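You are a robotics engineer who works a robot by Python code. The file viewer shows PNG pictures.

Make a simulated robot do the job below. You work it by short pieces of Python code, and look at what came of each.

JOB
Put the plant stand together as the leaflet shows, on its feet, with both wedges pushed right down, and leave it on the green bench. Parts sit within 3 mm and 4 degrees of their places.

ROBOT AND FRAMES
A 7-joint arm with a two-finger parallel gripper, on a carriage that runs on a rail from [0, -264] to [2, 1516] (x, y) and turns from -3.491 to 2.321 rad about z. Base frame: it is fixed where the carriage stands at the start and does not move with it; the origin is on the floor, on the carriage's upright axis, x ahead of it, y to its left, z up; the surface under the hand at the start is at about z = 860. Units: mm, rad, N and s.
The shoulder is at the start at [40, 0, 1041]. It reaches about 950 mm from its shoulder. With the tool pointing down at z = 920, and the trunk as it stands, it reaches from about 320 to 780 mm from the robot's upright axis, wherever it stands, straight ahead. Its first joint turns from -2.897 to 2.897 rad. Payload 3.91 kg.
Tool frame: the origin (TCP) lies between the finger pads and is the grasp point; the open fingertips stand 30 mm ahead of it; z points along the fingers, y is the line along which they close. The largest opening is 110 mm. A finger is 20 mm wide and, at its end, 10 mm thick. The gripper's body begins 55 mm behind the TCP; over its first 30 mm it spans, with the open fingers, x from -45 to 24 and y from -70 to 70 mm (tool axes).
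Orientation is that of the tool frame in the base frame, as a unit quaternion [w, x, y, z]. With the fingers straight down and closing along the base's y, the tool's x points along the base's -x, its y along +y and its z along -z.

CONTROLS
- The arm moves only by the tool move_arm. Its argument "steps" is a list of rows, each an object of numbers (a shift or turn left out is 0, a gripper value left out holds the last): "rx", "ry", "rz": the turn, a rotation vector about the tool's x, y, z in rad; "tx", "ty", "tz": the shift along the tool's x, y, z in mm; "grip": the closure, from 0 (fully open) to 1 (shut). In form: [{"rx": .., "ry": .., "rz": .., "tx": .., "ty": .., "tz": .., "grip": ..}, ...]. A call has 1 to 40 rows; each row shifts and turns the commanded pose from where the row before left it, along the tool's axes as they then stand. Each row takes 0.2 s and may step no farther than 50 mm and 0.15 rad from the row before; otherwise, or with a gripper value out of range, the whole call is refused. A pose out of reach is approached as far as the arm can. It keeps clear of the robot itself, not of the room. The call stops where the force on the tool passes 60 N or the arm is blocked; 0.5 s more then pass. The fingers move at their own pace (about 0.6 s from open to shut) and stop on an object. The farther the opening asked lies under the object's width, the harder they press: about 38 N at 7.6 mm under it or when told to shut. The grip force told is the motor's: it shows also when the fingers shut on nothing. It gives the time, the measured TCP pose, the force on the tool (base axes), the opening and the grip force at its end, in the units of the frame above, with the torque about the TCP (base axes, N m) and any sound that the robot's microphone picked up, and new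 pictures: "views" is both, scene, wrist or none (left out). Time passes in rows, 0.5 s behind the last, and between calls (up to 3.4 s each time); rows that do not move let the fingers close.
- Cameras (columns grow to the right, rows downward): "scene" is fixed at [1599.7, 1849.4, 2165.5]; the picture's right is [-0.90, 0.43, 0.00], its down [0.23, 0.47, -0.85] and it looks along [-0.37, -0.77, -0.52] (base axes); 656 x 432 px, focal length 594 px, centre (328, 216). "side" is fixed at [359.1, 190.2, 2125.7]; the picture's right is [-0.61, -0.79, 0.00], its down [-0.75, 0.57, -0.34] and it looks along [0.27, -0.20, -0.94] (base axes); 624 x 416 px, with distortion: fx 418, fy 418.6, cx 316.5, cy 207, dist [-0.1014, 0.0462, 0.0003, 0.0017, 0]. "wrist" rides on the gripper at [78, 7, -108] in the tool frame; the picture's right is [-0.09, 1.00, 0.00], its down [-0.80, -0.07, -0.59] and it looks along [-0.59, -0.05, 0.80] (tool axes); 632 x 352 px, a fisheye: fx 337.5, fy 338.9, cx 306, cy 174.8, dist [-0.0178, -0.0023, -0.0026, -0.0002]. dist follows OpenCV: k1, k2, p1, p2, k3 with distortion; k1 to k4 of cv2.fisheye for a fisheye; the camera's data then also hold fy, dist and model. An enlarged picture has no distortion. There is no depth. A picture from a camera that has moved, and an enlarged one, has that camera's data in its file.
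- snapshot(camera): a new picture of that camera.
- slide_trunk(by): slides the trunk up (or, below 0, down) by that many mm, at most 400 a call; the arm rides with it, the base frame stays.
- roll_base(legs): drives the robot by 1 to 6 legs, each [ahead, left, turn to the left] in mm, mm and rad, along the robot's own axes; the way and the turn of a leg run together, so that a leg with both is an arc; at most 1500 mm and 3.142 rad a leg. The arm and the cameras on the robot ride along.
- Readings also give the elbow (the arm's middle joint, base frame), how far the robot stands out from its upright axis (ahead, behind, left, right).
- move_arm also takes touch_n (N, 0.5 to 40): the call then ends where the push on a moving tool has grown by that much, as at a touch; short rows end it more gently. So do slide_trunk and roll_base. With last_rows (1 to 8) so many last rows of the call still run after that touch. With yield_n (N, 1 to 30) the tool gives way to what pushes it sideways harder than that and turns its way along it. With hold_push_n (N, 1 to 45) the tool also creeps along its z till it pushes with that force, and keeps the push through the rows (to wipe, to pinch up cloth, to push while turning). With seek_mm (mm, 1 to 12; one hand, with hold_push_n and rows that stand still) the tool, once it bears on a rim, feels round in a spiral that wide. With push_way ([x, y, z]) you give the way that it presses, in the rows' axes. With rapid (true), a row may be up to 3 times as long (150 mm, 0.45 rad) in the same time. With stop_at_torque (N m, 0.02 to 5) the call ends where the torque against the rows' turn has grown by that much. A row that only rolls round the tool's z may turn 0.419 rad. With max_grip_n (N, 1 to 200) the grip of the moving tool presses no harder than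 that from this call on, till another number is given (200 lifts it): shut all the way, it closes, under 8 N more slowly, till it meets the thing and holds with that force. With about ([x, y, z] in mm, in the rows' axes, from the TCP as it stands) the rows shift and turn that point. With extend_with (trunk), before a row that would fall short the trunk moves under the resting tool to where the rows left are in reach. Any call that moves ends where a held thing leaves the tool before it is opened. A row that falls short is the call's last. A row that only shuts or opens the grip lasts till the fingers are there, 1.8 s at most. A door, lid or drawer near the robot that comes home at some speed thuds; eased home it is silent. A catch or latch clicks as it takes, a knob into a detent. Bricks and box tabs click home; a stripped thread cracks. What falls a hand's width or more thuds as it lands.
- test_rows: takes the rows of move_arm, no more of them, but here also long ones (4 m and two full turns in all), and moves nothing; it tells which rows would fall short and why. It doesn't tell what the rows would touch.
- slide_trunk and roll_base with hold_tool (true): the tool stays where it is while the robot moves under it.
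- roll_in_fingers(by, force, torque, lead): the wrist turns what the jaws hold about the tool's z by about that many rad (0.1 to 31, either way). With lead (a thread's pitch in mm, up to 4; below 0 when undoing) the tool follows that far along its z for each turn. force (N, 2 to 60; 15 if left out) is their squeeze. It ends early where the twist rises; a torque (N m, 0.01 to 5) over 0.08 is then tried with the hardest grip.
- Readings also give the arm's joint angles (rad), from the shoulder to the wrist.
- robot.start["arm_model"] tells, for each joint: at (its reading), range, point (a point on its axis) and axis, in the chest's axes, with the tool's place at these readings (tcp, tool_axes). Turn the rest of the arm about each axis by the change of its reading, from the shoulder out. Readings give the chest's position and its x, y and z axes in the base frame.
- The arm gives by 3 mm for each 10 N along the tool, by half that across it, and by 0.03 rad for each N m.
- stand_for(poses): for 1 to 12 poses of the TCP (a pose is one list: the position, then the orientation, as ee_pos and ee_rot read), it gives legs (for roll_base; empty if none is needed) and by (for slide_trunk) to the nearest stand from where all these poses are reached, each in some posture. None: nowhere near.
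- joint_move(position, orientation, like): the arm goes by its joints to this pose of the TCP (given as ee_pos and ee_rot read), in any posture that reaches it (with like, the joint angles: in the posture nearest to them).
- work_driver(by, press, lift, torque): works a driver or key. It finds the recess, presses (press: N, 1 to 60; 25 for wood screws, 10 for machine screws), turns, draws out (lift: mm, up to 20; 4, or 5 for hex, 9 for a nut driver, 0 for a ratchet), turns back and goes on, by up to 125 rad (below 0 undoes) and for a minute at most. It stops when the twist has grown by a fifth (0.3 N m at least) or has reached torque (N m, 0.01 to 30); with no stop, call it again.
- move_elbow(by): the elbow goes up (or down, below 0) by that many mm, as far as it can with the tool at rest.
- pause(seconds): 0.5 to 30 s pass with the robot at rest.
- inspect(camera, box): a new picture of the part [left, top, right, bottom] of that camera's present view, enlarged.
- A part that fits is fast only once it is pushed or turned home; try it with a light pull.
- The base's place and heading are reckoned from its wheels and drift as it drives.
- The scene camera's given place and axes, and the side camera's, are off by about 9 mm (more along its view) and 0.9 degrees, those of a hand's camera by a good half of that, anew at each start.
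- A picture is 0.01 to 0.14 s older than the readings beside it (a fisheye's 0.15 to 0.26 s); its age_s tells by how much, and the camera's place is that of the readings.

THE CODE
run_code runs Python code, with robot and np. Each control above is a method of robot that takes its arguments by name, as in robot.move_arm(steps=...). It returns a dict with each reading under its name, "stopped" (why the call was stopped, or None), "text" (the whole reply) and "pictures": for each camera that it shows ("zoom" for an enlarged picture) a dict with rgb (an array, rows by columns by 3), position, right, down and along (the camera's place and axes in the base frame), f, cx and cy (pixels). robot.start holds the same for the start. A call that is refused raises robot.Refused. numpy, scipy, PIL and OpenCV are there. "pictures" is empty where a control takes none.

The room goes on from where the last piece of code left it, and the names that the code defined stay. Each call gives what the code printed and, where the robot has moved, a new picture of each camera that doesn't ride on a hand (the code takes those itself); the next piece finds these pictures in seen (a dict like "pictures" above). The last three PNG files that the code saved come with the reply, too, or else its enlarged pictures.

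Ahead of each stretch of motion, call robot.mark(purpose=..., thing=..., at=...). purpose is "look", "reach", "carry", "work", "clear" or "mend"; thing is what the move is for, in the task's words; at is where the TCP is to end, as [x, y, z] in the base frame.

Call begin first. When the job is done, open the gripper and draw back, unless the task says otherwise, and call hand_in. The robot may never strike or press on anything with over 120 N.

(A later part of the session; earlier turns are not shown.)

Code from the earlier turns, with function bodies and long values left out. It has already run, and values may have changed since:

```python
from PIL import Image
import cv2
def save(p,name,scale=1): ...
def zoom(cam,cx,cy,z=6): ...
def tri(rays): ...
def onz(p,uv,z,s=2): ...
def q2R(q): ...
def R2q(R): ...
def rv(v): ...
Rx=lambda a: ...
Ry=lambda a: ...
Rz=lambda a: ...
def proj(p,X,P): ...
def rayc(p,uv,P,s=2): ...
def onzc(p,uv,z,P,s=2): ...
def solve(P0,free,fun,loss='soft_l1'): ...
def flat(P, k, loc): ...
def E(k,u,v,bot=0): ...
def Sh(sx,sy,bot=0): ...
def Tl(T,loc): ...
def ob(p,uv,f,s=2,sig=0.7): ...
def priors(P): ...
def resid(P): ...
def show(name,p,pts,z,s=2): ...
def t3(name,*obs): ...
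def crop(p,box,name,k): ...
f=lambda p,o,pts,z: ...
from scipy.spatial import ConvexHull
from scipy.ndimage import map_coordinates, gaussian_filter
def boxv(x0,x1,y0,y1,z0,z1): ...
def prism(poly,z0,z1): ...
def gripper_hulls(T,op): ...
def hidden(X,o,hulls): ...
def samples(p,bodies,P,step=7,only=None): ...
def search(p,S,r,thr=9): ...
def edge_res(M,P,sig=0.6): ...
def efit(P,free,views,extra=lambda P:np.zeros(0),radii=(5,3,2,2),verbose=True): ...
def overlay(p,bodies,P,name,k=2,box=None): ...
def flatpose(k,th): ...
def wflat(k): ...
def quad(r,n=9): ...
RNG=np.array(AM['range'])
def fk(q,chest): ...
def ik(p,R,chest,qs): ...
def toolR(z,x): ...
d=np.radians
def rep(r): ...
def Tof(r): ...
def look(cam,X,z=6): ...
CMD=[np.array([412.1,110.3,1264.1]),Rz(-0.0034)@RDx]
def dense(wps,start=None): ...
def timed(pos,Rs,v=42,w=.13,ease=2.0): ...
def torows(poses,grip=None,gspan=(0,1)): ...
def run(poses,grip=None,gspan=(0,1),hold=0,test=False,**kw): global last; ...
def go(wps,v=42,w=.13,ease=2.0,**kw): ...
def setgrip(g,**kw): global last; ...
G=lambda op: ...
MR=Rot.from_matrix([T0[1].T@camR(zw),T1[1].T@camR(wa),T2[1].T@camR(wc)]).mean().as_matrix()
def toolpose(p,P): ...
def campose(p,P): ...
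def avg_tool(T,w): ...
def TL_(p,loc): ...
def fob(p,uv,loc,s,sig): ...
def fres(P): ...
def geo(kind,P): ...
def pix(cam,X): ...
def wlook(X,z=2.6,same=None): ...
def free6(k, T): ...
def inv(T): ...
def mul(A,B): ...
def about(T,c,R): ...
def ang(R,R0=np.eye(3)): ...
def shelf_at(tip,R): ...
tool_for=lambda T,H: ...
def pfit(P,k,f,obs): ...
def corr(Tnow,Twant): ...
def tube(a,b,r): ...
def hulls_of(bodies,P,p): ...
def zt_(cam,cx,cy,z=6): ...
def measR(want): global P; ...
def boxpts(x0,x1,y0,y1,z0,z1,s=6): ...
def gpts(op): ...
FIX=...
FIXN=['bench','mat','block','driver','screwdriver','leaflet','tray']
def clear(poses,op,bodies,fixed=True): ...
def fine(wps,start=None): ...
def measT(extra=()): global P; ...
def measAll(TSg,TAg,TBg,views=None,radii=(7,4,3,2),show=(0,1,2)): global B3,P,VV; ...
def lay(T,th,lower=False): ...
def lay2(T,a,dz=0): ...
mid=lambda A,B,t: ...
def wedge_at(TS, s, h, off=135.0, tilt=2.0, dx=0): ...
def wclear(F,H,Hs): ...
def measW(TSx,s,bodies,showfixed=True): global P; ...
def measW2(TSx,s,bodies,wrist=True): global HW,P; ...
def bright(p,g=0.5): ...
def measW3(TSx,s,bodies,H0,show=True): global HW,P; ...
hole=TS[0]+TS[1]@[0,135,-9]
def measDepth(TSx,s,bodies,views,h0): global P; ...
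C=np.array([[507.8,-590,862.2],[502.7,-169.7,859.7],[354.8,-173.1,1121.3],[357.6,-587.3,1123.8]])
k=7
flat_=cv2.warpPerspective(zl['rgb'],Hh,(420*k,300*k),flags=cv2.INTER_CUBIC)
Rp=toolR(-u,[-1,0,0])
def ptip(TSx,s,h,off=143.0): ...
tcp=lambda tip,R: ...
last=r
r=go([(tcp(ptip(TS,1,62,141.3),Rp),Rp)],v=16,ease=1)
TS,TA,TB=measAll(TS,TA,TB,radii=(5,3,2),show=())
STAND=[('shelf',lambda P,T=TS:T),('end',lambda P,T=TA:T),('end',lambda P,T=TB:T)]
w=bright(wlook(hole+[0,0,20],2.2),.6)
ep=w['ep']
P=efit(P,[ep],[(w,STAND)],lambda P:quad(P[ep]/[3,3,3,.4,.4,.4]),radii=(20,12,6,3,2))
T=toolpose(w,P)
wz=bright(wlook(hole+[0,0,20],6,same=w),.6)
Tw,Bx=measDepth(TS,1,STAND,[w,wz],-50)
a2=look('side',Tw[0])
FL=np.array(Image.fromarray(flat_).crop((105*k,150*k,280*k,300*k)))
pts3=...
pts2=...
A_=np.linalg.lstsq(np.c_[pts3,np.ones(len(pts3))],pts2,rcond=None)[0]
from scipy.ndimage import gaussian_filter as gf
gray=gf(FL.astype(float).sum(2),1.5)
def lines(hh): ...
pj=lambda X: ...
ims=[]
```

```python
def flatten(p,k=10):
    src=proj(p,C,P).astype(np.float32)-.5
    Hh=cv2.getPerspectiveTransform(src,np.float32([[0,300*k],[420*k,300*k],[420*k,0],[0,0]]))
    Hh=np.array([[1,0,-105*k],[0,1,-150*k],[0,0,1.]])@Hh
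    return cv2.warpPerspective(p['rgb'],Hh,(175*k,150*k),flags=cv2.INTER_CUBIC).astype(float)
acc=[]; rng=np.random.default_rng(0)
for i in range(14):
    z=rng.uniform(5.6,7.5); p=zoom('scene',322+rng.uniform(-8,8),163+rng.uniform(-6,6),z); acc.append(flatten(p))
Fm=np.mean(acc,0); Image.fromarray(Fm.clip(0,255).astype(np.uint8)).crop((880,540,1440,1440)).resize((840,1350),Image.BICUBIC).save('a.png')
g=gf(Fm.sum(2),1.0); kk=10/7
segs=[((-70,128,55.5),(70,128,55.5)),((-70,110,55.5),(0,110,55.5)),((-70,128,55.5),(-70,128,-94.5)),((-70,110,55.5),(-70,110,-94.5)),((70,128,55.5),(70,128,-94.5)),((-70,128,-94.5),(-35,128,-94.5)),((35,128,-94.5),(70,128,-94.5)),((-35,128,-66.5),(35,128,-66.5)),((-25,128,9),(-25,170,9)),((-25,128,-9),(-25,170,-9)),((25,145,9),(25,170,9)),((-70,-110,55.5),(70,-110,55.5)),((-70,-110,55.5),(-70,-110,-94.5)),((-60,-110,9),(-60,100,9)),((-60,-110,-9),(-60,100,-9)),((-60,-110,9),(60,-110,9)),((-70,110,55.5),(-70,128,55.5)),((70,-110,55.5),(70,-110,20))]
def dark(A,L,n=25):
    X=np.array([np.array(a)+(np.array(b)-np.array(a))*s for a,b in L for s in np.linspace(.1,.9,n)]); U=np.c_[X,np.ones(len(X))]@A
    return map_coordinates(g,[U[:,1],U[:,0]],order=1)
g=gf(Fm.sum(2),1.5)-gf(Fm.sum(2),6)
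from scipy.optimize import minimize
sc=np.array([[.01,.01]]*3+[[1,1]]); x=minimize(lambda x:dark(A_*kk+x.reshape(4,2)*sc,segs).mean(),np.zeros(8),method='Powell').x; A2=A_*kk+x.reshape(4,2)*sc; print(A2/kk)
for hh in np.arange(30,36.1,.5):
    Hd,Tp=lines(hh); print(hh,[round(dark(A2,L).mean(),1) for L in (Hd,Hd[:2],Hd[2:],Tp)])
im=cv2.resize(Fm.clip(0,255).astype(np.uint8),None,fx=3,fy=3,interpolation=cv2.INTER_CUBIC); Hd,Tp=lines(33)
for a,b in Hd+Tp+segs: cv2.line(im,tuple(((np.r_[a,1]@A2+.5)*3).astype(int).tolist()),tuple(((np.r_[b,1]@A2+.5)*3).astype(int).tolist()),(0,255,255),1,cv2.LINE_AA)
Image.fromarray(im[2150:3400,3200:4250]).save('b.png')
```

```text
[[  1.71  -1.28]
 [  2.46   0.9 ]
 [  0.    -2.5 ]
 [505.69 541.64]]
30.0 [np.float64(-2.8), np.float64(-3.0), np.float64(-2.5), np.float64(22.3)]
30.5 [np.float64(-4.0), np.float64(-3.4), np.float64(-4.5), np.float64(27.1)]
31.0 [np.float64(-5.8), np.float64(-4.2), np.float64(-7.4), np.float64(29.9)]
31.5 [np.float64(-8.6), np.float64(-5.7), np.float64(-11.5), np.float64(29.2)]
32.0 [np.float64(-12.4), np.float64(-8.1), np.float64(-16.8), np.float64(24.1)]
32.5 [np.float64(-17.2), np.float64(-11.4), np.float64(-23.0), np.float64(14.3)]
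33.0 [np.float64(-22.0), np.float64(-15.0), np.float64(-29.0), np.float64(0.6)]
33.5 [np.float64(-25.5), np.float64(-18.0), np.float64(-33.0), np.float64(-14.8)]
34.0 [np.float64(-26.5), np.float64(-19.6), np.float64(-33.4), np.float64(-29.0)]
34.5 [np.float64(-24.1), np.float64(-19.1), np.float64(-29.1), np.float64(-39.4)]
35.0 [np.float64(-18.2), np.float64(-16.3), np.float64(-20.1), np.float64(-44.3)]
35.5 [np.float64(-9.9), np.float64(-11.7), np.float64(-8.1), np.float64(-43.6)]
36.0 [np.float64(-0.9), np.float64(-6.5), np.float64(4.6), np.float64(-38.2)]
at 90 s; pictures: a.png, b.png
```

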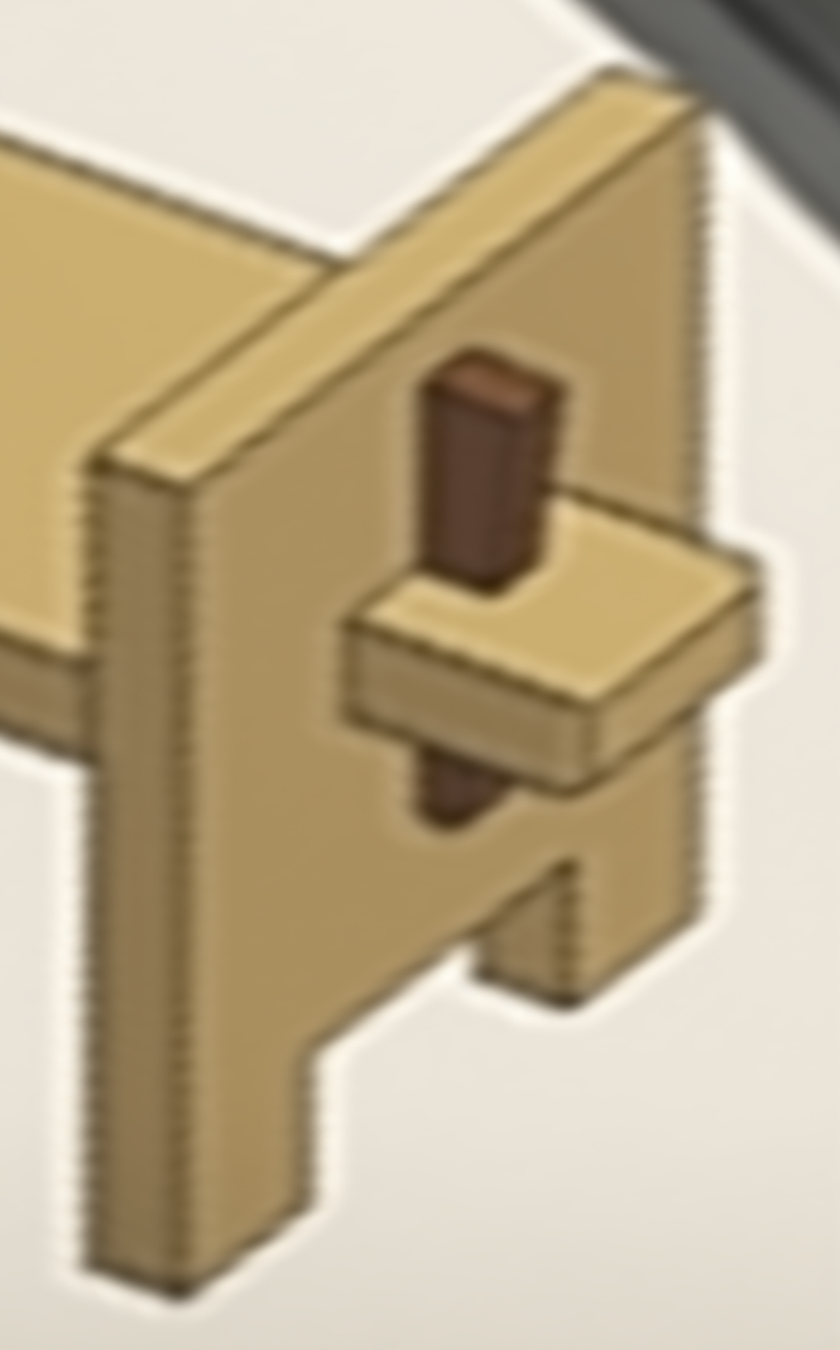

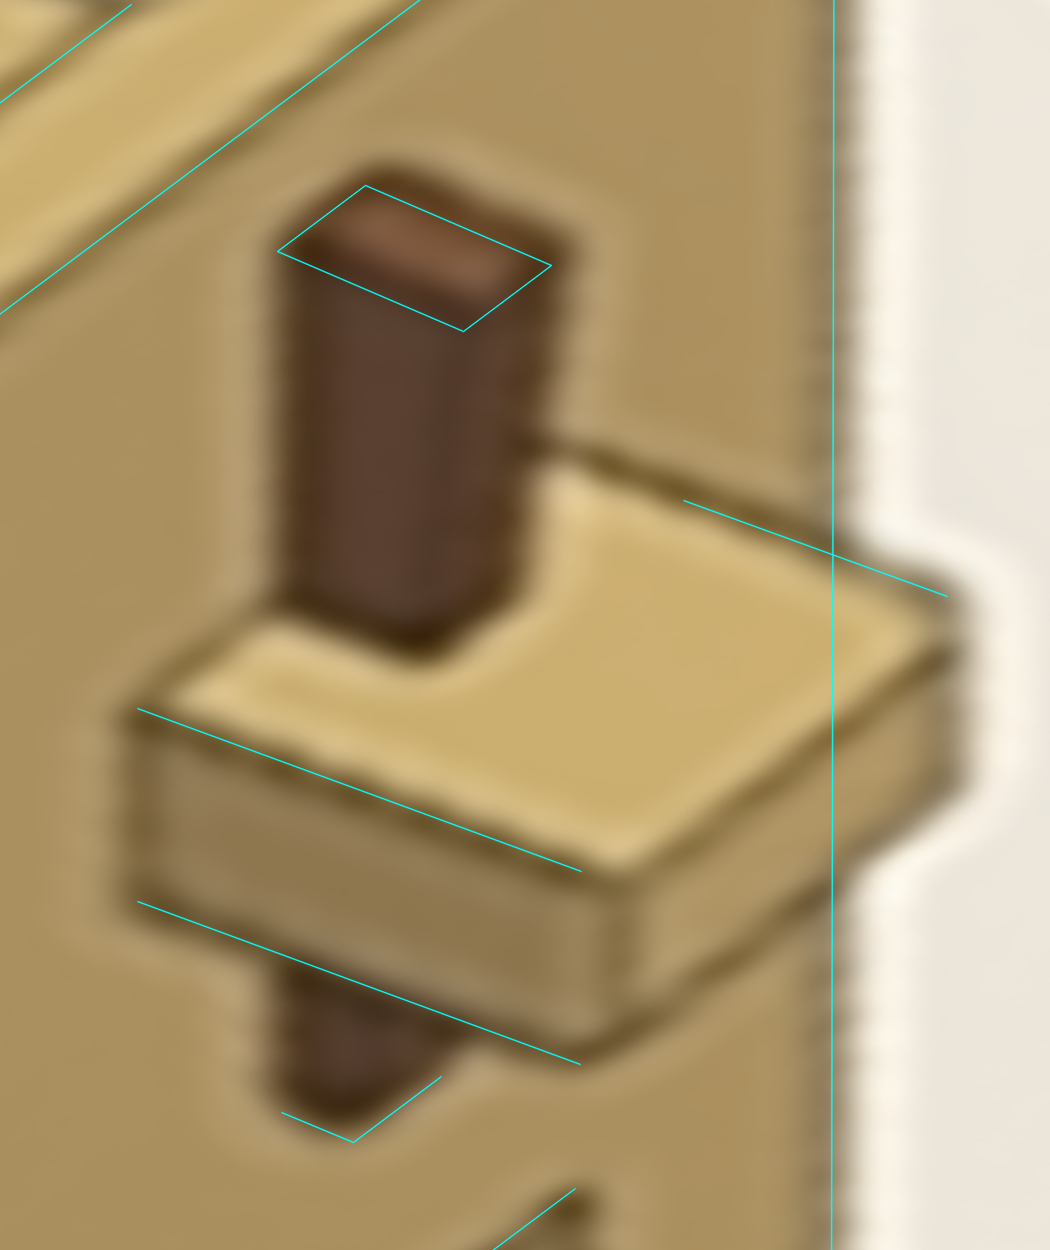

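```python
b1=look('scene',[385,20,1000]); b2=look('side',[385,0,1000]); b3=look('scene',CMD[0]+[-40,0,90])
save(b1,'a.png',2); save(b2,'b.png',2)
im=np.array(Image.fromarray(b3['rgb']).resize((1312,864),Image.BICUBIC)); Tt=toolpose(w,P)
def drawbox(im,p,V,col):
    U=proj(p,V,P)*2
    for i in range(8):
        for j in (1,2,4):
            if i<(i^j): cv2.line(im,tuple(U[i].astype(int).tolist()),tuple(U[i^j].astype(int).tolist()),col,1,cv2.LINE_AA)
drawbox(im,b3,boxv(-12,12,-12,12,-24,0)@(MR).T@Tt[1].T+campose(w,P)[0],(255,0,0))
drawbox(im,b3,boxv(-24,24,-62,62,-112,-55)@Tt[1].T+Tt[0],(0,0,255)); drawbox(im,b3,boxv(-45,-24,-18,18,-100,-55)@Tt[1].T+Tt[0],(0,160,0))
Image.fromarray(im).save('c.png'); print(Tt[1].T@(campose(w,P)[0]-Tt[0]))
```

```text
[  82.38    2.33 -108.16]
at 90 s; pictures: a.png, b.png, c.png
```

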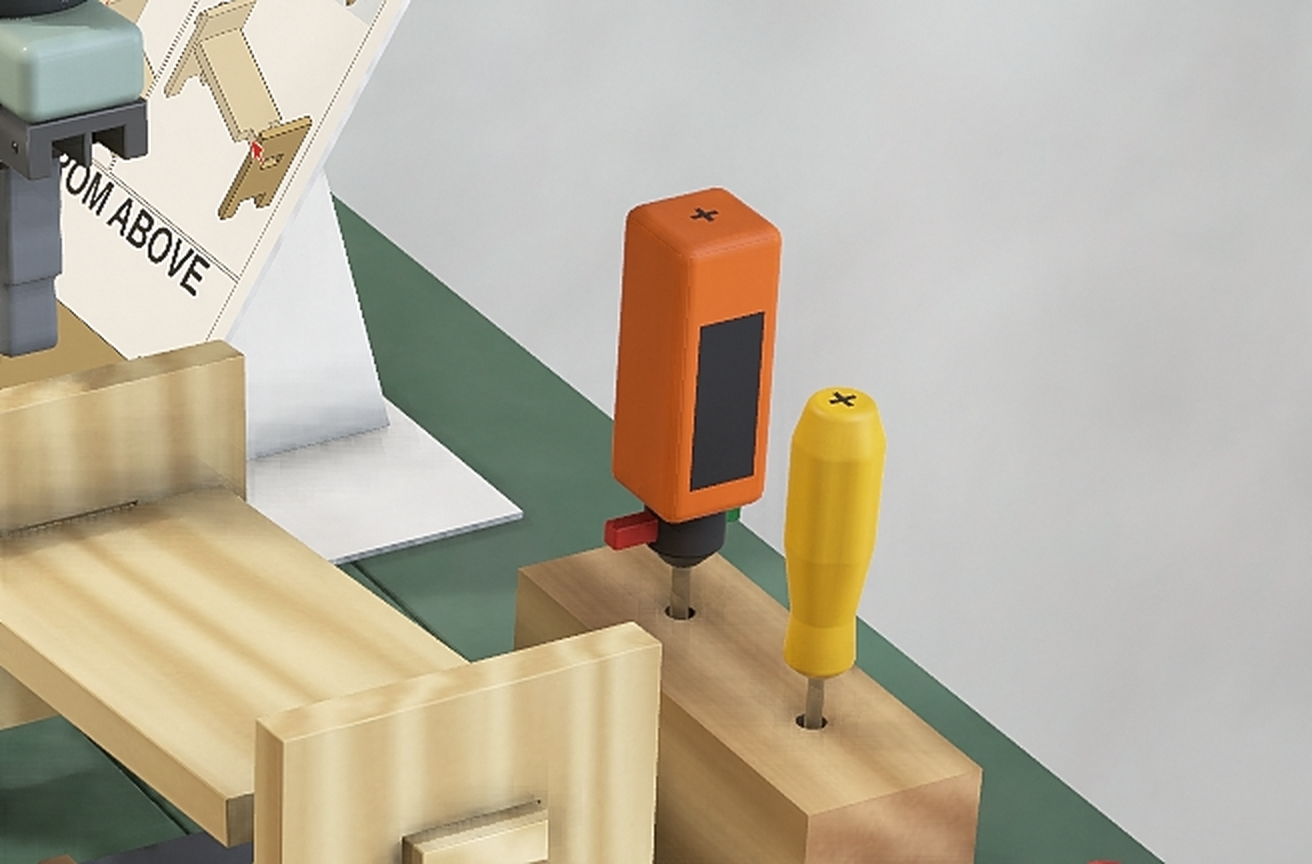

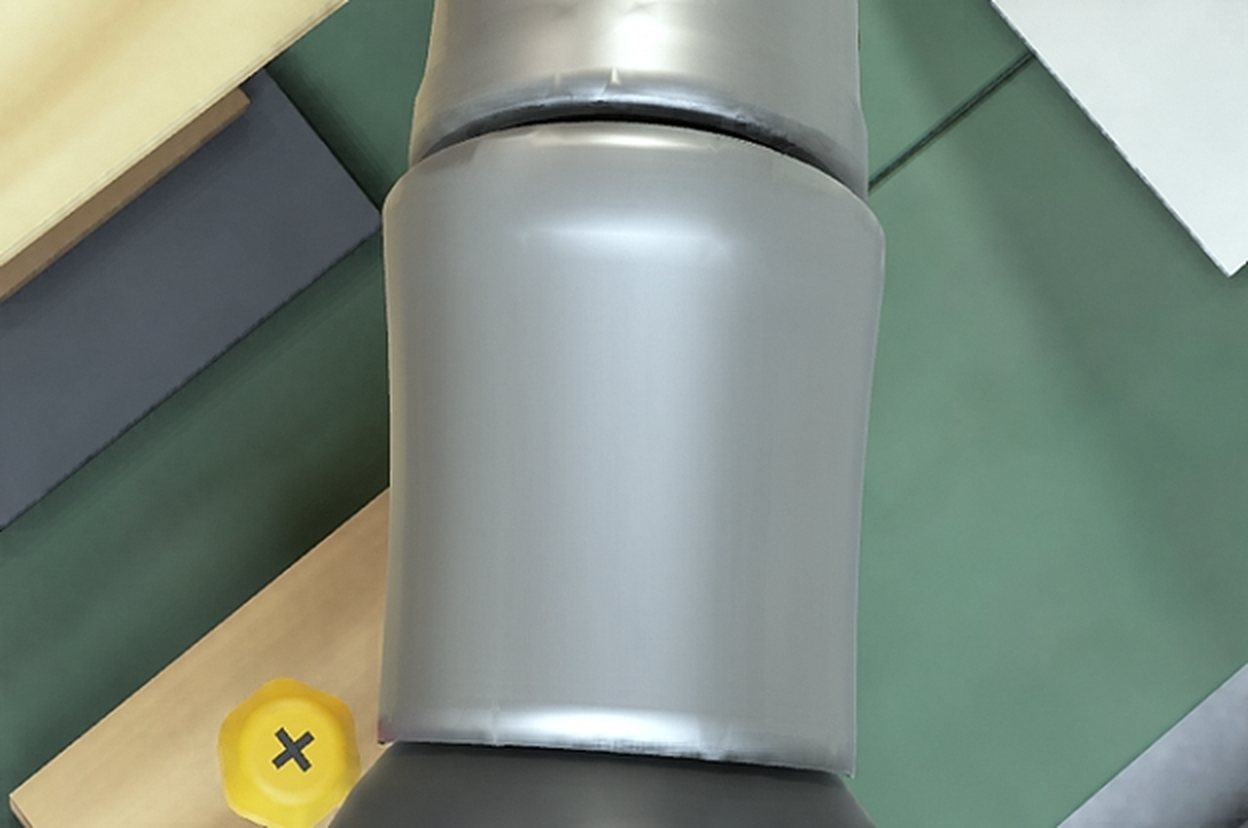

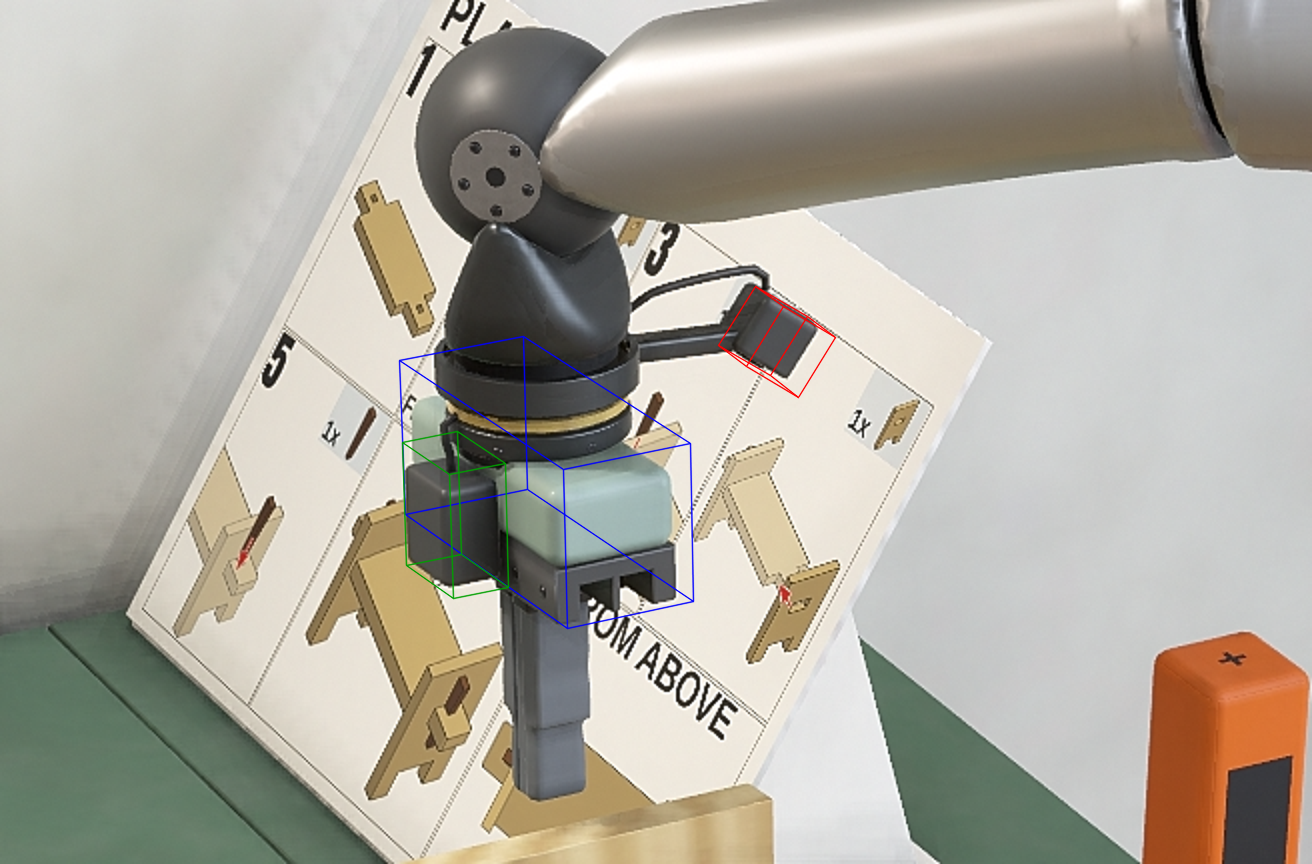

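```python
print(FIXN); print([ (np.array(v).min(0).round(0),np.array(v).max(0).round(0)) for v in FIX])
a=robot.snapshot(camera='scene')['pictures']['scene']; save(a,'a.png',2)
b=robot.snapshot(camera='side')['pictures']['side']; save(b,'b.png',2)
c=look('scene',np.array([561,-90,965]),6); save(c,'c.png',1.5)
```

```text
['bench', 'mat', 'block', 'driver', 'screwdriver', 'leaflet', 'tray']
[(array([ 235., -600.,  800.]), array([836., 551., 860.])), (array([461.,  -5., 860.]), array([821., 494., 870.])), (array([340., -31., 860.]), array([404., 155., 927.])), (array([348.,  -3., 927.]), array([ 396.,   47., 1086.])), (array([352., 100., 927.]), array([ 392.,  140., 1050.])), (array([ 313., -590.,  860.]), array([ 505., -169., 1123.])), (array([255., 160., 860.]), array([440., 545., 897.]))]
at 90 s; pictures: a.png, b.png, c.png
```

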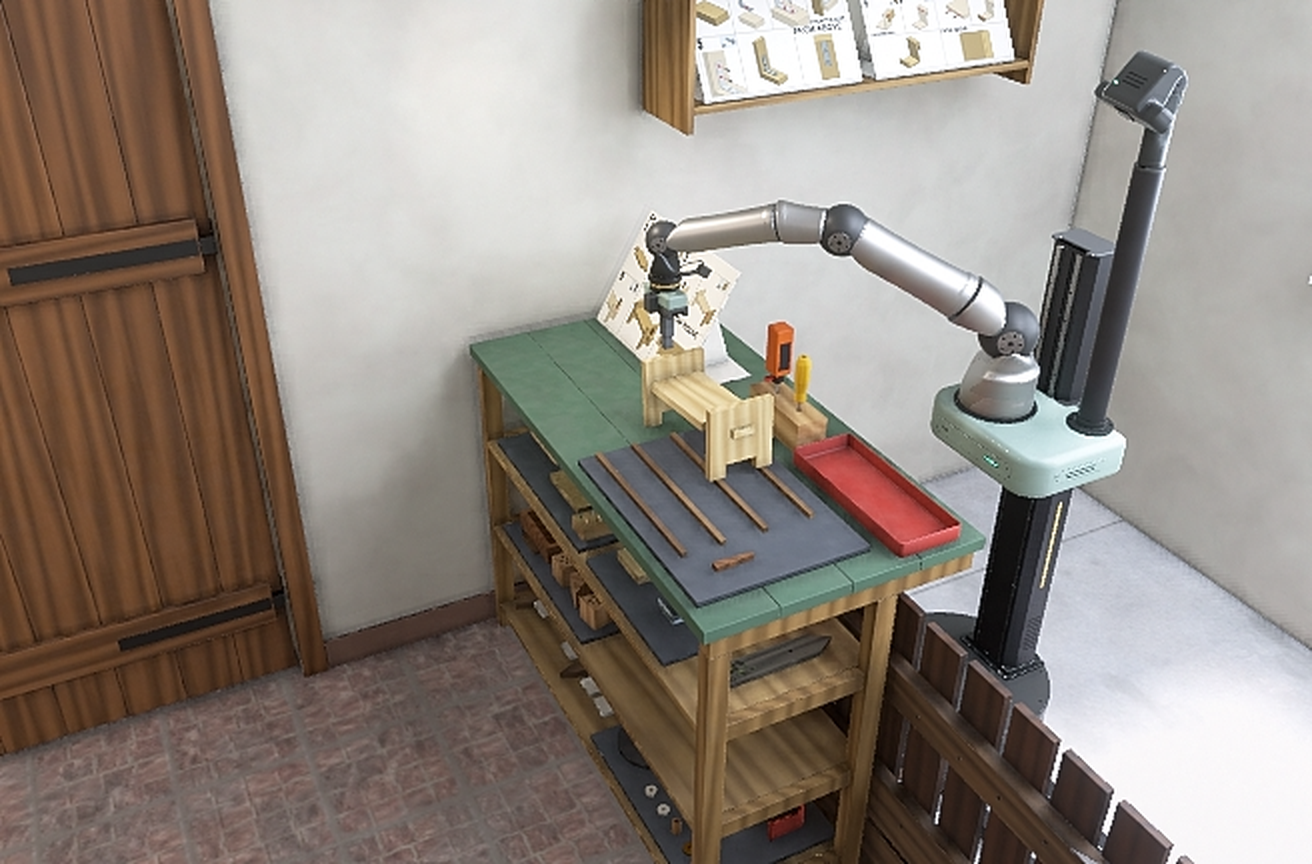

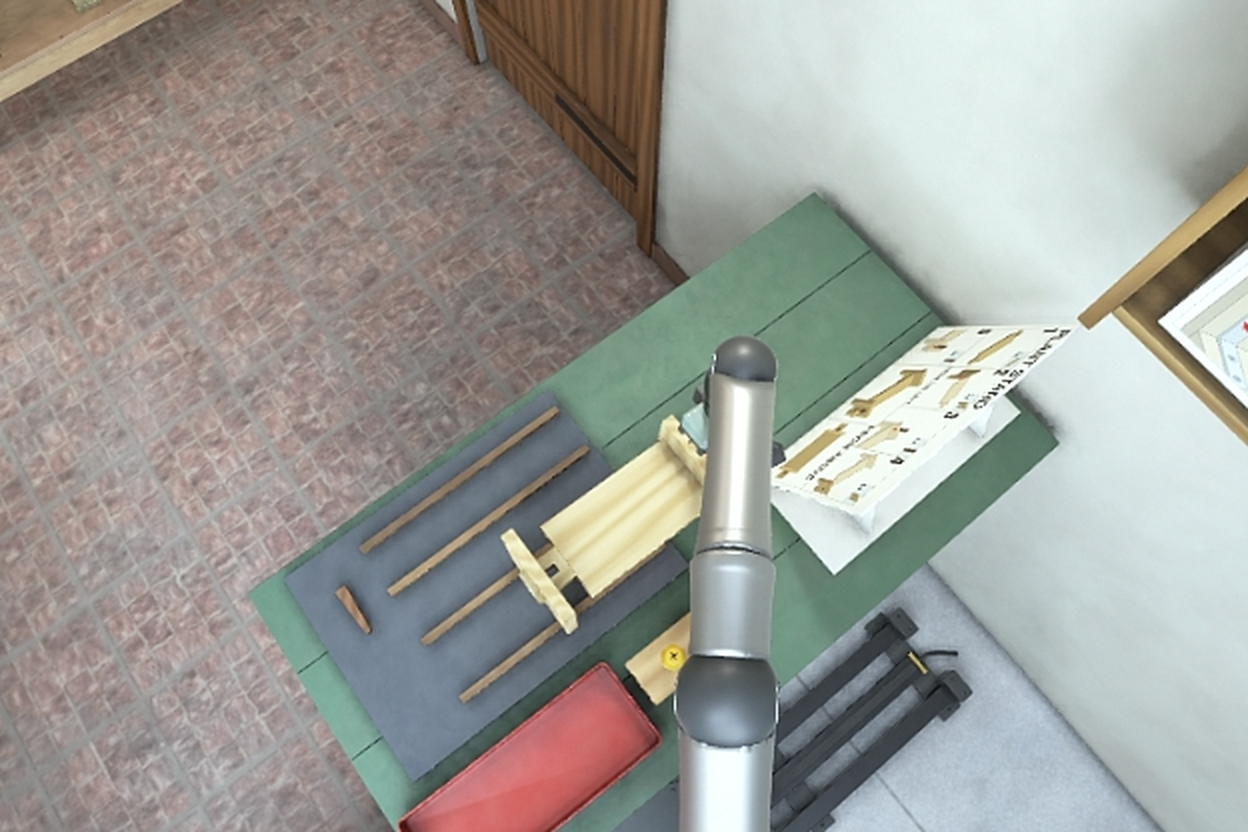

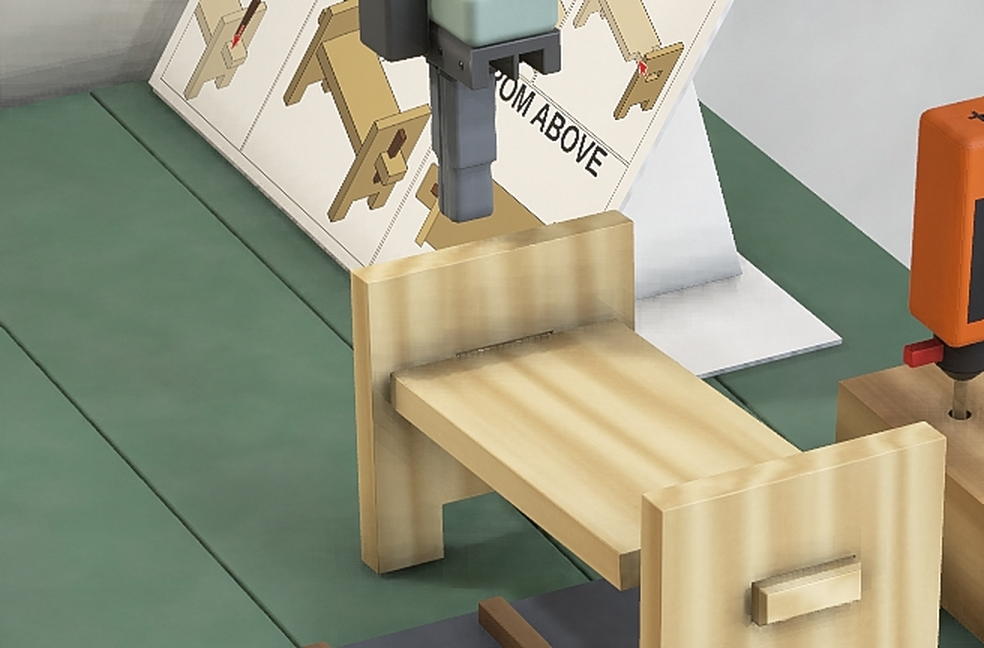

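```python
CMD[0]=toolpose(w,P)[0].copy(); print(CMD[0], w['tool'][0], Tw[0])
def hull(v): return ConvexHull(np.array(v,float)).equations
def bx(x0,x1,y0,y1,z0,z1): return [[x,y,z] for x in (x0,x1) for y in (y0,y1) for z in (z0,z1)]
OBS={'driver':hull(bx(348,396,-3,47,960,1086)),'switch':hull(bx(390,406,14,30,952,968)),'block':hull(bx(340,404,-31,155,860,927)),'bench':hull(bx(235,836,-600,551,800,858)),
     'mat':hull(bx(461,821,-5,494,850,882)),'screwd':hull(bx(352,392,100,140,927,1050)),
     'leaf':hull([[x+e,y,z] for x,z in ((505,858),(355,1123)) for e in (0,-6) for y in (-590,-169)]),'leafsup':hull([[x,y,z] for x,z in ((500,858),(370,1090),(313,858)) for y in (-590,-195)])}
def gp2(op):
    h=op/2
    cyl=np.array([[r*np.cos(a),r*np.sin(a),z] for z in np.arange(-240,-100,6) for a in np.arange(0,6.28,.3) for r in (38,)])
    return {'up':np.r_[boxpts(-10,10,h,h+10,5,30,2.5),boxpts(-11,11,h,h+15,-55,5,4)],'lo':np.r_[boxpts(-10,10,-h-10,-h,5,30,2.5),boxpts(-11,11,-h-15,-h,-55,5,4)],
      'body':np.r_[boxpts(-24,24,-70,70,-75,-55,4),boxpts(-24,24,-56,56,-104,-55,6)],'bump':boxpts(-45,-24,-26,26,-102,-55,4),'wrist':cyl,'cam':np.r_[boxpts(70,104,-14,20,-135,-95,4),boxpts(30,80,-10,16,-135,-105,5)]}
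def hulls(bodies):
    return {kind+str(i)+'_'+str(j):hull(v@f(P)[1].T+f(P)[0]) for i,(kind,f) in enumerate(bodies) for j,v in enumerate(geo(kind,P)[1]())}
def clr(poses,ops,HH,top=2):
    ops=np.broadcast_to(ops,len(poses)); res={}; cache={}
    for i,((p,R),op) in enumerate(zip(poses,ops)):
        k0=int(round(op/5)*5)
        if k0 not in cache: cache[k0]=gp2(k0)
        for k,X in cache[k0].items():
            W=X@R.T+p
            for n,eq in HH.items():
                dd=(W@eq[:,:3].T+eq[:,3]).max(1).min()
                if dd<res.get((k,n),(1e9,))[0]: res[(k,n)]=(round(float(dd),1),i)
    for k in ('up','lo','body','bump','wrist','cam'):
        print(' ',k,sorted([(v[0],n,v[1]) for (kk,n),v in res.items() if kk==k])[:top+1])
TwA=Tw
ALL=STAND+[('wedge',lambda P:TwA)]
HH={**OBS,**hulls(ALL)}
u=-TS[1][:,2]; o=TS[1][:,1]
tipA=TwA[0]-TwA[1][:,0]*P['WL']; topA=TA[0]+TA[1]@[0,55.6,0]
print('tip',tipA,'top',topA,'span',(topA-tipA)@u, 'tip off',(tipA-TS[0])@o)
RH=np.array([[0,0,1],[1,0,0],[0,1,0.]])
def Rsq(th,yaw): return Rz(d(yaw))@Ry(d(th))@RH
print(Rsq(90,0).round(2))
```

```text
[ 562.09 -117.57 1044.85] [ 562.22 -117.35 1045.06] [ 562.39 -107.57  985.98]
tip [561.4  -95.78 906.98] top [ 561.24  -91.28 1007.63] span 99.83420689470559 tip off 132.0749885733473
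[[ 0.  1.  0.]
 [ 1.  0.  0.]
 [ 0.  0. -1.]]
at 90 s; pictures: none, as the robot has not moved
```

```python
def Rsq(th,yaw,roll=0): return Rz(d(yaw))@Rx(d(-roll))@Ry(d(th))@RH
c0=np.array([561.4,-104.0,950.3])
SW=[(c0+[-38,-7,46],Rsq(45,0)),(c0+[-36,-7,30],Rsq(30,0,.5)),(c0+[-33,-6,20],Rsq(20,1,1)),(c0+[-29,-4,12],Rsq(10,3,1.5)),(c0+[-24,-2.5,7.5],Rsq(2,4,1.5))]
R0=CMD[1]
W1=[(CMD[0]+[-8,2,6],mid(R0,Rsq(75,0),.4)),(CMD[0]+[-22,4,0],mid(R0,Rsq(75,0),.8)),(c0+[-33,-9,72],Rsq(62,0)),SW[0]]
F1=fine(W1); F2=fine(SW[1:],start=SW[0])
clr(F1,np.clip(np.linspace(0,220,len(F1)),0,110),HH); print(); clr(F2,110,HH); print(); clr(F2[-1:],100,HH)
go(W1+SW[1:],test=True)
chest=np.array(last['chest_position']) if 'chest_position' in last else None
print([k for k in last.keys()])
```

```text
up [(7.1, 'end1_3', 58), (27.0, 'wedge3_0', 58), (53.3, 'end1_4', 58)]
  lo [(4.1, 'end1_4', 57), (4.3, 'end1_3', 56), (5.7, 'end1_2', 58)]
  body [(17.1, 'end1_3', 57), (32.1, 'leaf', 49), (40.7, 'end1_4', 57)]
  bump [(31.8, 'leaf', 57), (32.3, 'end1_3', 58), (39.0, 'leafsup', 57)]
  wrist [(21.8, 'leaf', 58), (45.9, 'leafsup', 55), (51.6, 'end1_3', 58)]
  cam [(22.0, 'driver', 57), (45.7, 'end1_3', 57), (83.2, 'wedge3_0', 56)]

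  up [(3.6, 'end1_3', 48), (22.9, 'wedge3_0', 46), (49.8, 'end1_4', 50)]
  lo [(3.9, 'wedge3_0', 51), (4.1, 'end1_4', 0), (4.7, 'end1_2', 57)]
  body [(5.9, 'end1_3', 36), (9.0, 'end1_4', 57), (9.6, 'end1_2', 57)]
  bump [(10.1, 'leaf', 56), (31.8, 'end1_3', 26), (34.4, 'end1_4', 52)]
  wrist [(16.9, 'leaf', 58), (34.8, 'leafsup', 57), (42.7, 'end1_3', 23)]
  cam [(3.9, 'driver', 22), (18.0, 'block', 58), (21.6, 'switch', 34)]

  up [(-1.1, 'end1_3', 0), (18.2, 'wedge3_0', 0), (45.1, 'end1_4', 0)]
  lo [(-0.2, 'wedge3_0', 0), (4.2, 'end1_2', 0), (7.7, 'end1_0', 0)]
  body [(7.4, 'end1_3', 0), (9.0, 'end1_4', 0), (9.6, 'end1_2', 0)]
  bump [(10.2, 'leaf', 0), (34.8, 'end1_3', 0), (34.8, 'end1_4', 0)]
  wrist [(16.9, 'leaf', 0), (34.8, 'leafsup', 0), (44.6, 'block', 0)]
  cam [(8.1, 'driver', 0), (18.0, 'block', 0), (23.3, 'switch', 0)]
23 rows: every row is in reach
['stopped', 'text', 't', 'ee_pos', 'ee_rot', 'ft_force', 'wrist_torque', 'opening', 'gripper_force', 'joint angles', 'elbow', "joints allow a turn about the tool's z of", 'trunk travel left (down, up)', 'robot x, y, heading', 'stands out', 'chest position', 'chest axes', 'pictures']
at 90 s; pictures: scene, side
```

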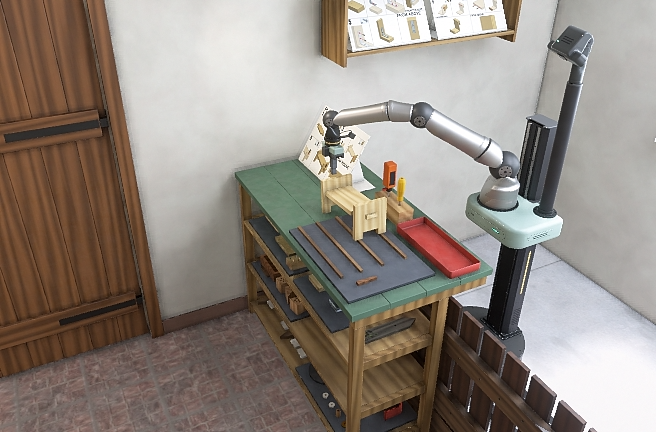

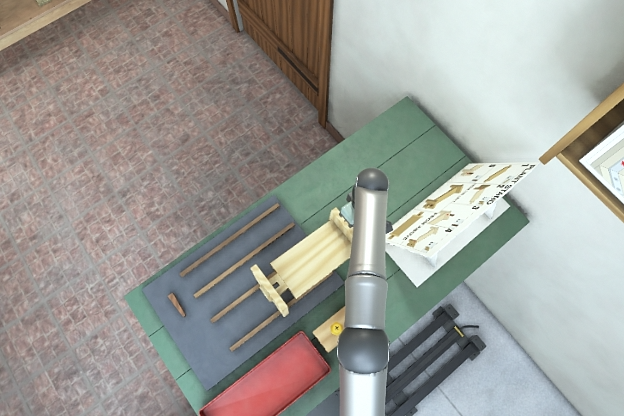

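```python
SW=[(c0+[-36,-11,46],Rsq(45,0)),(c0+[-35,-10,30],Rsq(30,1,.5)),(c0+[-32,-7,20],Rsq(20,2.5,1)),(c0+[-29,-4,12],Rsq(10,3.5,1.5)),(c0+[-24,-2,7.5],Rsq(2,4,1.5))]
W1=[(CMD[0]+[-8,0,6],mid(R0,Rsq(75,0),.4)),(CMD[0]+[-22,-1,0],mid(R0,Rsq(75,0),.8)),(c0+[-33,-13,72],Rsq(62,0)),SW[0]]
F1=fine(W1); F2=fine(SW[1:],start=SW[0])
clr(F1,np.clip(np.linspace(0,220,len(F1)),0,110),HH,1); print(); clr(F2,110,HH,1)
def armchk(F,HH,step=8):
    chest=np.array(last['chest position']); q=np.array(last['joint angles'])
    for p,R in F[::step]+[F[-1]]:
        q,e=ik(p,R,chest,q); pts=fk(q,chest)[2]
        el,wr=pts[3],pts[5]; X=el+np.linspace(0,1,30)[:,None]*(wr-el)
        print(q.round(2),round(e,1),'elbow',el.round(0),'wrist',wr.round(0),sorted([(int((X@eq[:,:3].T+eq[:,3]).max(1).min()),n) for n,eq in HH.items()])[:2])
armchk(F1+F2,OBS); print(RNG)
```

```text
up [(7.4, 'end1_3', 57), (27.6, 'wedge3_0', 58)]
  lo [(7.5, 'end1_3', 54), (7.6, 'end1_4', 55)]
  body [(17.4, 'end1_3', 57), (28.3, 'leaf', 50)]
  bump [(33.6, 'leaf', 58), (36.0, 'end1_3', 58)]
  wrist [(19.9, 'leaf', 57), (41.9, 'leafsup', 55)]
  cam [(24.0, 'driver', 57), (42.9, 'end1_3', 58)]

  up [(3.6, 'end1_3', 50), (22.8, 'wedge3_0', 49)]
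  lo [(3.8, 'wedge3_0', 49), (4.2, 'end1_2', 57)]
  body [(5.5, 'end1_3', 37), (8.9, 'end1_4', 57)]
  bump [(8.3, 'leaf', 24), (34.3, 'end1_3', 53)]
  wrist [(14.8, 'leaf', 24), (35.3, 'leafsup', 57)]
  cam [(7.6, 'driver', 54), (18.0, 'block', 58)]
[ 0.69  0.97 -0.06  0.88  0.12  1.35 -0.76] 0.0 elbow [ 298.  103. 1314.] wrist [ 562. -136. 1249.] [(155, 'leaf'), (163, 'leafsup')]
[ 0.72  0.94 -0.03  0.94  0.14  1.3  -0.51] 0.0 elbow [ 288.  101. 1325.] wrist [ 549. -139. 1253.] [(156, 'leafsup'), (159, 'leaf')]
[ 0.74  0.9  -0.02  1.01  0.18  1.23 -0.27] 0.0 elbow [ 278.  102. 1338.] wrist [ 534. -140. 1253.] [(154, 'leafsup'), (159, 'leaf')]
[ 0.75  0.86 -0.02  1.1   0.21  1.15 -0.03] 0.0 elbow [ 269.  105. 1352.] wrist [ 519. -138. 1252.] [(149, 'leafsup'), (159, 'leaf')]
[ 0.76  0.82 -0.03  1.19  0.24  1.05  0.21] 0.0 elbow [ 260.  109. 1364.] wrist [ 503. -133. 1248.] [(144, 'leafsup'), (152, 'leaf')]
[ 0.79  0.76 -0.01  1.32  0.33  0.9   0.36] 0.0 elbow [ 245.  112. 1380.] wrist [ 476. -127. 1237.] [(132, 'leafsup'), (138, 'leaf')]
[0.86 0.72 0.03 1.51 0.56 0.67 0.32] 0.0 elbow [ 224.  109. 1394.] wrist [ 434. -118. 1205.] [(101, 'leaf'), (102, 'leafsup')]
[ 0.99  0.74  0.12  1.66  1.16  0.54 -0.31] 0.0 elbow [ 202.   85. 1388.] wrist [ 386. -115. 1150.] [(53, 'leaf'), (79, 'leafsup')]
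[ 0.97  0.76  0.07  1.7   1.43  0.61 -0.58] 0.0 elbow [ 206.   82. 1382.] wrist [ 371. -115. 1127.] [(53, 'leaf'), (79, 'leafsup')]
[ 0.97  0.79  0.04  1.73  1.63  0.71 -0.78] 0.0 elbow [ 210.   75. 1373.] wrist [ 358. -116. 1104.] [(53, 'leaf'), (73, 'driver')]
[ 0.98  0.83  0.02  1.74  1.77  0.82 -0.93] 0.0 elbow [ 213.   66. 1361.] wrist [ 347. -116. 1079.] [(52, 'leaf'), (69, 'driver')]
[ 0.98  0.88  0.02  1.74  1.86  0.93 -1.04] 0.0 elbow [ 217.   56. 1346.] wrist [ 340. -118. 1054.] [(51, 'leaf'), (60, 'driver')]
[ 0.99  0.93  0.02  1.73  1.92  1.05 -1.13] 0.0 elbow [ 220.   45. 1330.] wrist [ 334. -118. 1028.] [(56, 'driver'), (57, 'leaf')]
[ 1.    0.98  0.02  1.72  1.97  1.16 -1.19] 0.0 elbow [ 224.   36. 1312.] wrist [ 331. -119. 1002.] [(57, 'driver'), (68, 'leaf')]
[ 1.    1.04  0.02  1.69  2.01  1.28 -1.23] 0.0 elbow [ 229.   27. 1292.] wrist [ 331. -120.  977.] [(58, 'driver'), (75, 'leaf')]
[ 0.99  1.07  0.01  1.67  2.03  1.34 -1.25] 0.0 elbow [ 233.   24. 1281.] wrist [ 333. -120.  965.] [(57, 'driver'), (74, 'block')]
[[-2.86  2.86]
 [-1.47  2.06]
 [-2.57  2.57]
 [ 0.03  2.57]
 [-2.86  2.86]
 [-2.01  2.01]
 [-3.    3.  ]]
at 90 s; pictures: none, as the robot has not moved
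```

```python
robot.mark(purpose='mend',thing='first wedge, driven deeper than the leaflet shows',at=[float(x) for x in SW[-1][0].round(0)])
r=go(W1,v=30,w=.12,grip=0.0,gspan=(0.1,0.55))
w=bright(wlook(TA[0]+[0,0,15],1.6),.7); ep=w['ep']
P=efit(P,[ep],[(w,ALL,[0,1])],lambda P:quad(P[ep]/[3,3,3,.4,.4,.4]),radii=(14,8,4,2))
Tt=toolpose(w,P); print('true-cmd',(Tt[0]-CMD[0]).round(1),ang(Tt[1],CMD[1]))
overlay(w,ALL,P,'a.png')
s1=look('scene',np.array([470,-80,1030]),5); save(s1,'b.png',2)
s2=look('side',np.array([450,-90,1030]),4); save(s2,'c.png',2)
armchk([tuple(CMD)],OBS); print(last['elbow'],last['joint angles'])
```

```text
t 94.1 stopped: None | pos [523.2, -113.6, 996.0] rot [0.271, 0.655, 0.652, 0.268] | F [0.5, 0.7, 0.7] M [-0.03, -0.05, -0.02] | open 109.6 0.0 | q [0.951, 0.74, 0.059, 1.686, 1.293, 0.576, -0.429]
  meas-cmd [-2.2  1.4 -0.3] [-0.13  0.18 -0.32] deg
n 249 med|e| px 0.09 [249]
  e28 [ 0.64 -1.33  2.03 -0.1   0.85  0.16] +- [0.15 0.15 0.18 0.08 0.07 0.08]
true-cmd [-1.3  0.1  1.6] [-0.27  1.06 -0.12]
[ 0.92  0.74  0.02  1.68  1.31  0.6  -0.43] 0.0 elbow [ 214.   92. 1387.] wrist [ 380. -115. 1141.] [(53, 'leaf'), (79, 'leafsup')]
[ 0.91  0.74  0.01  1.68  1.32  0.61 -0.44] 0.0 elbow [ 216.   94. 1387.] wrist [ 380. -115. 1141.] [(53, 'leaf'), (79, 'leafsup')]
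[205.9, 88.6, 1389.5] [0.951, 0.74, 0.059, 1.686, 1.293, 0.576, -0.429]
at 94 s; pictures: scene, side, a.png, b.png, c.png
```

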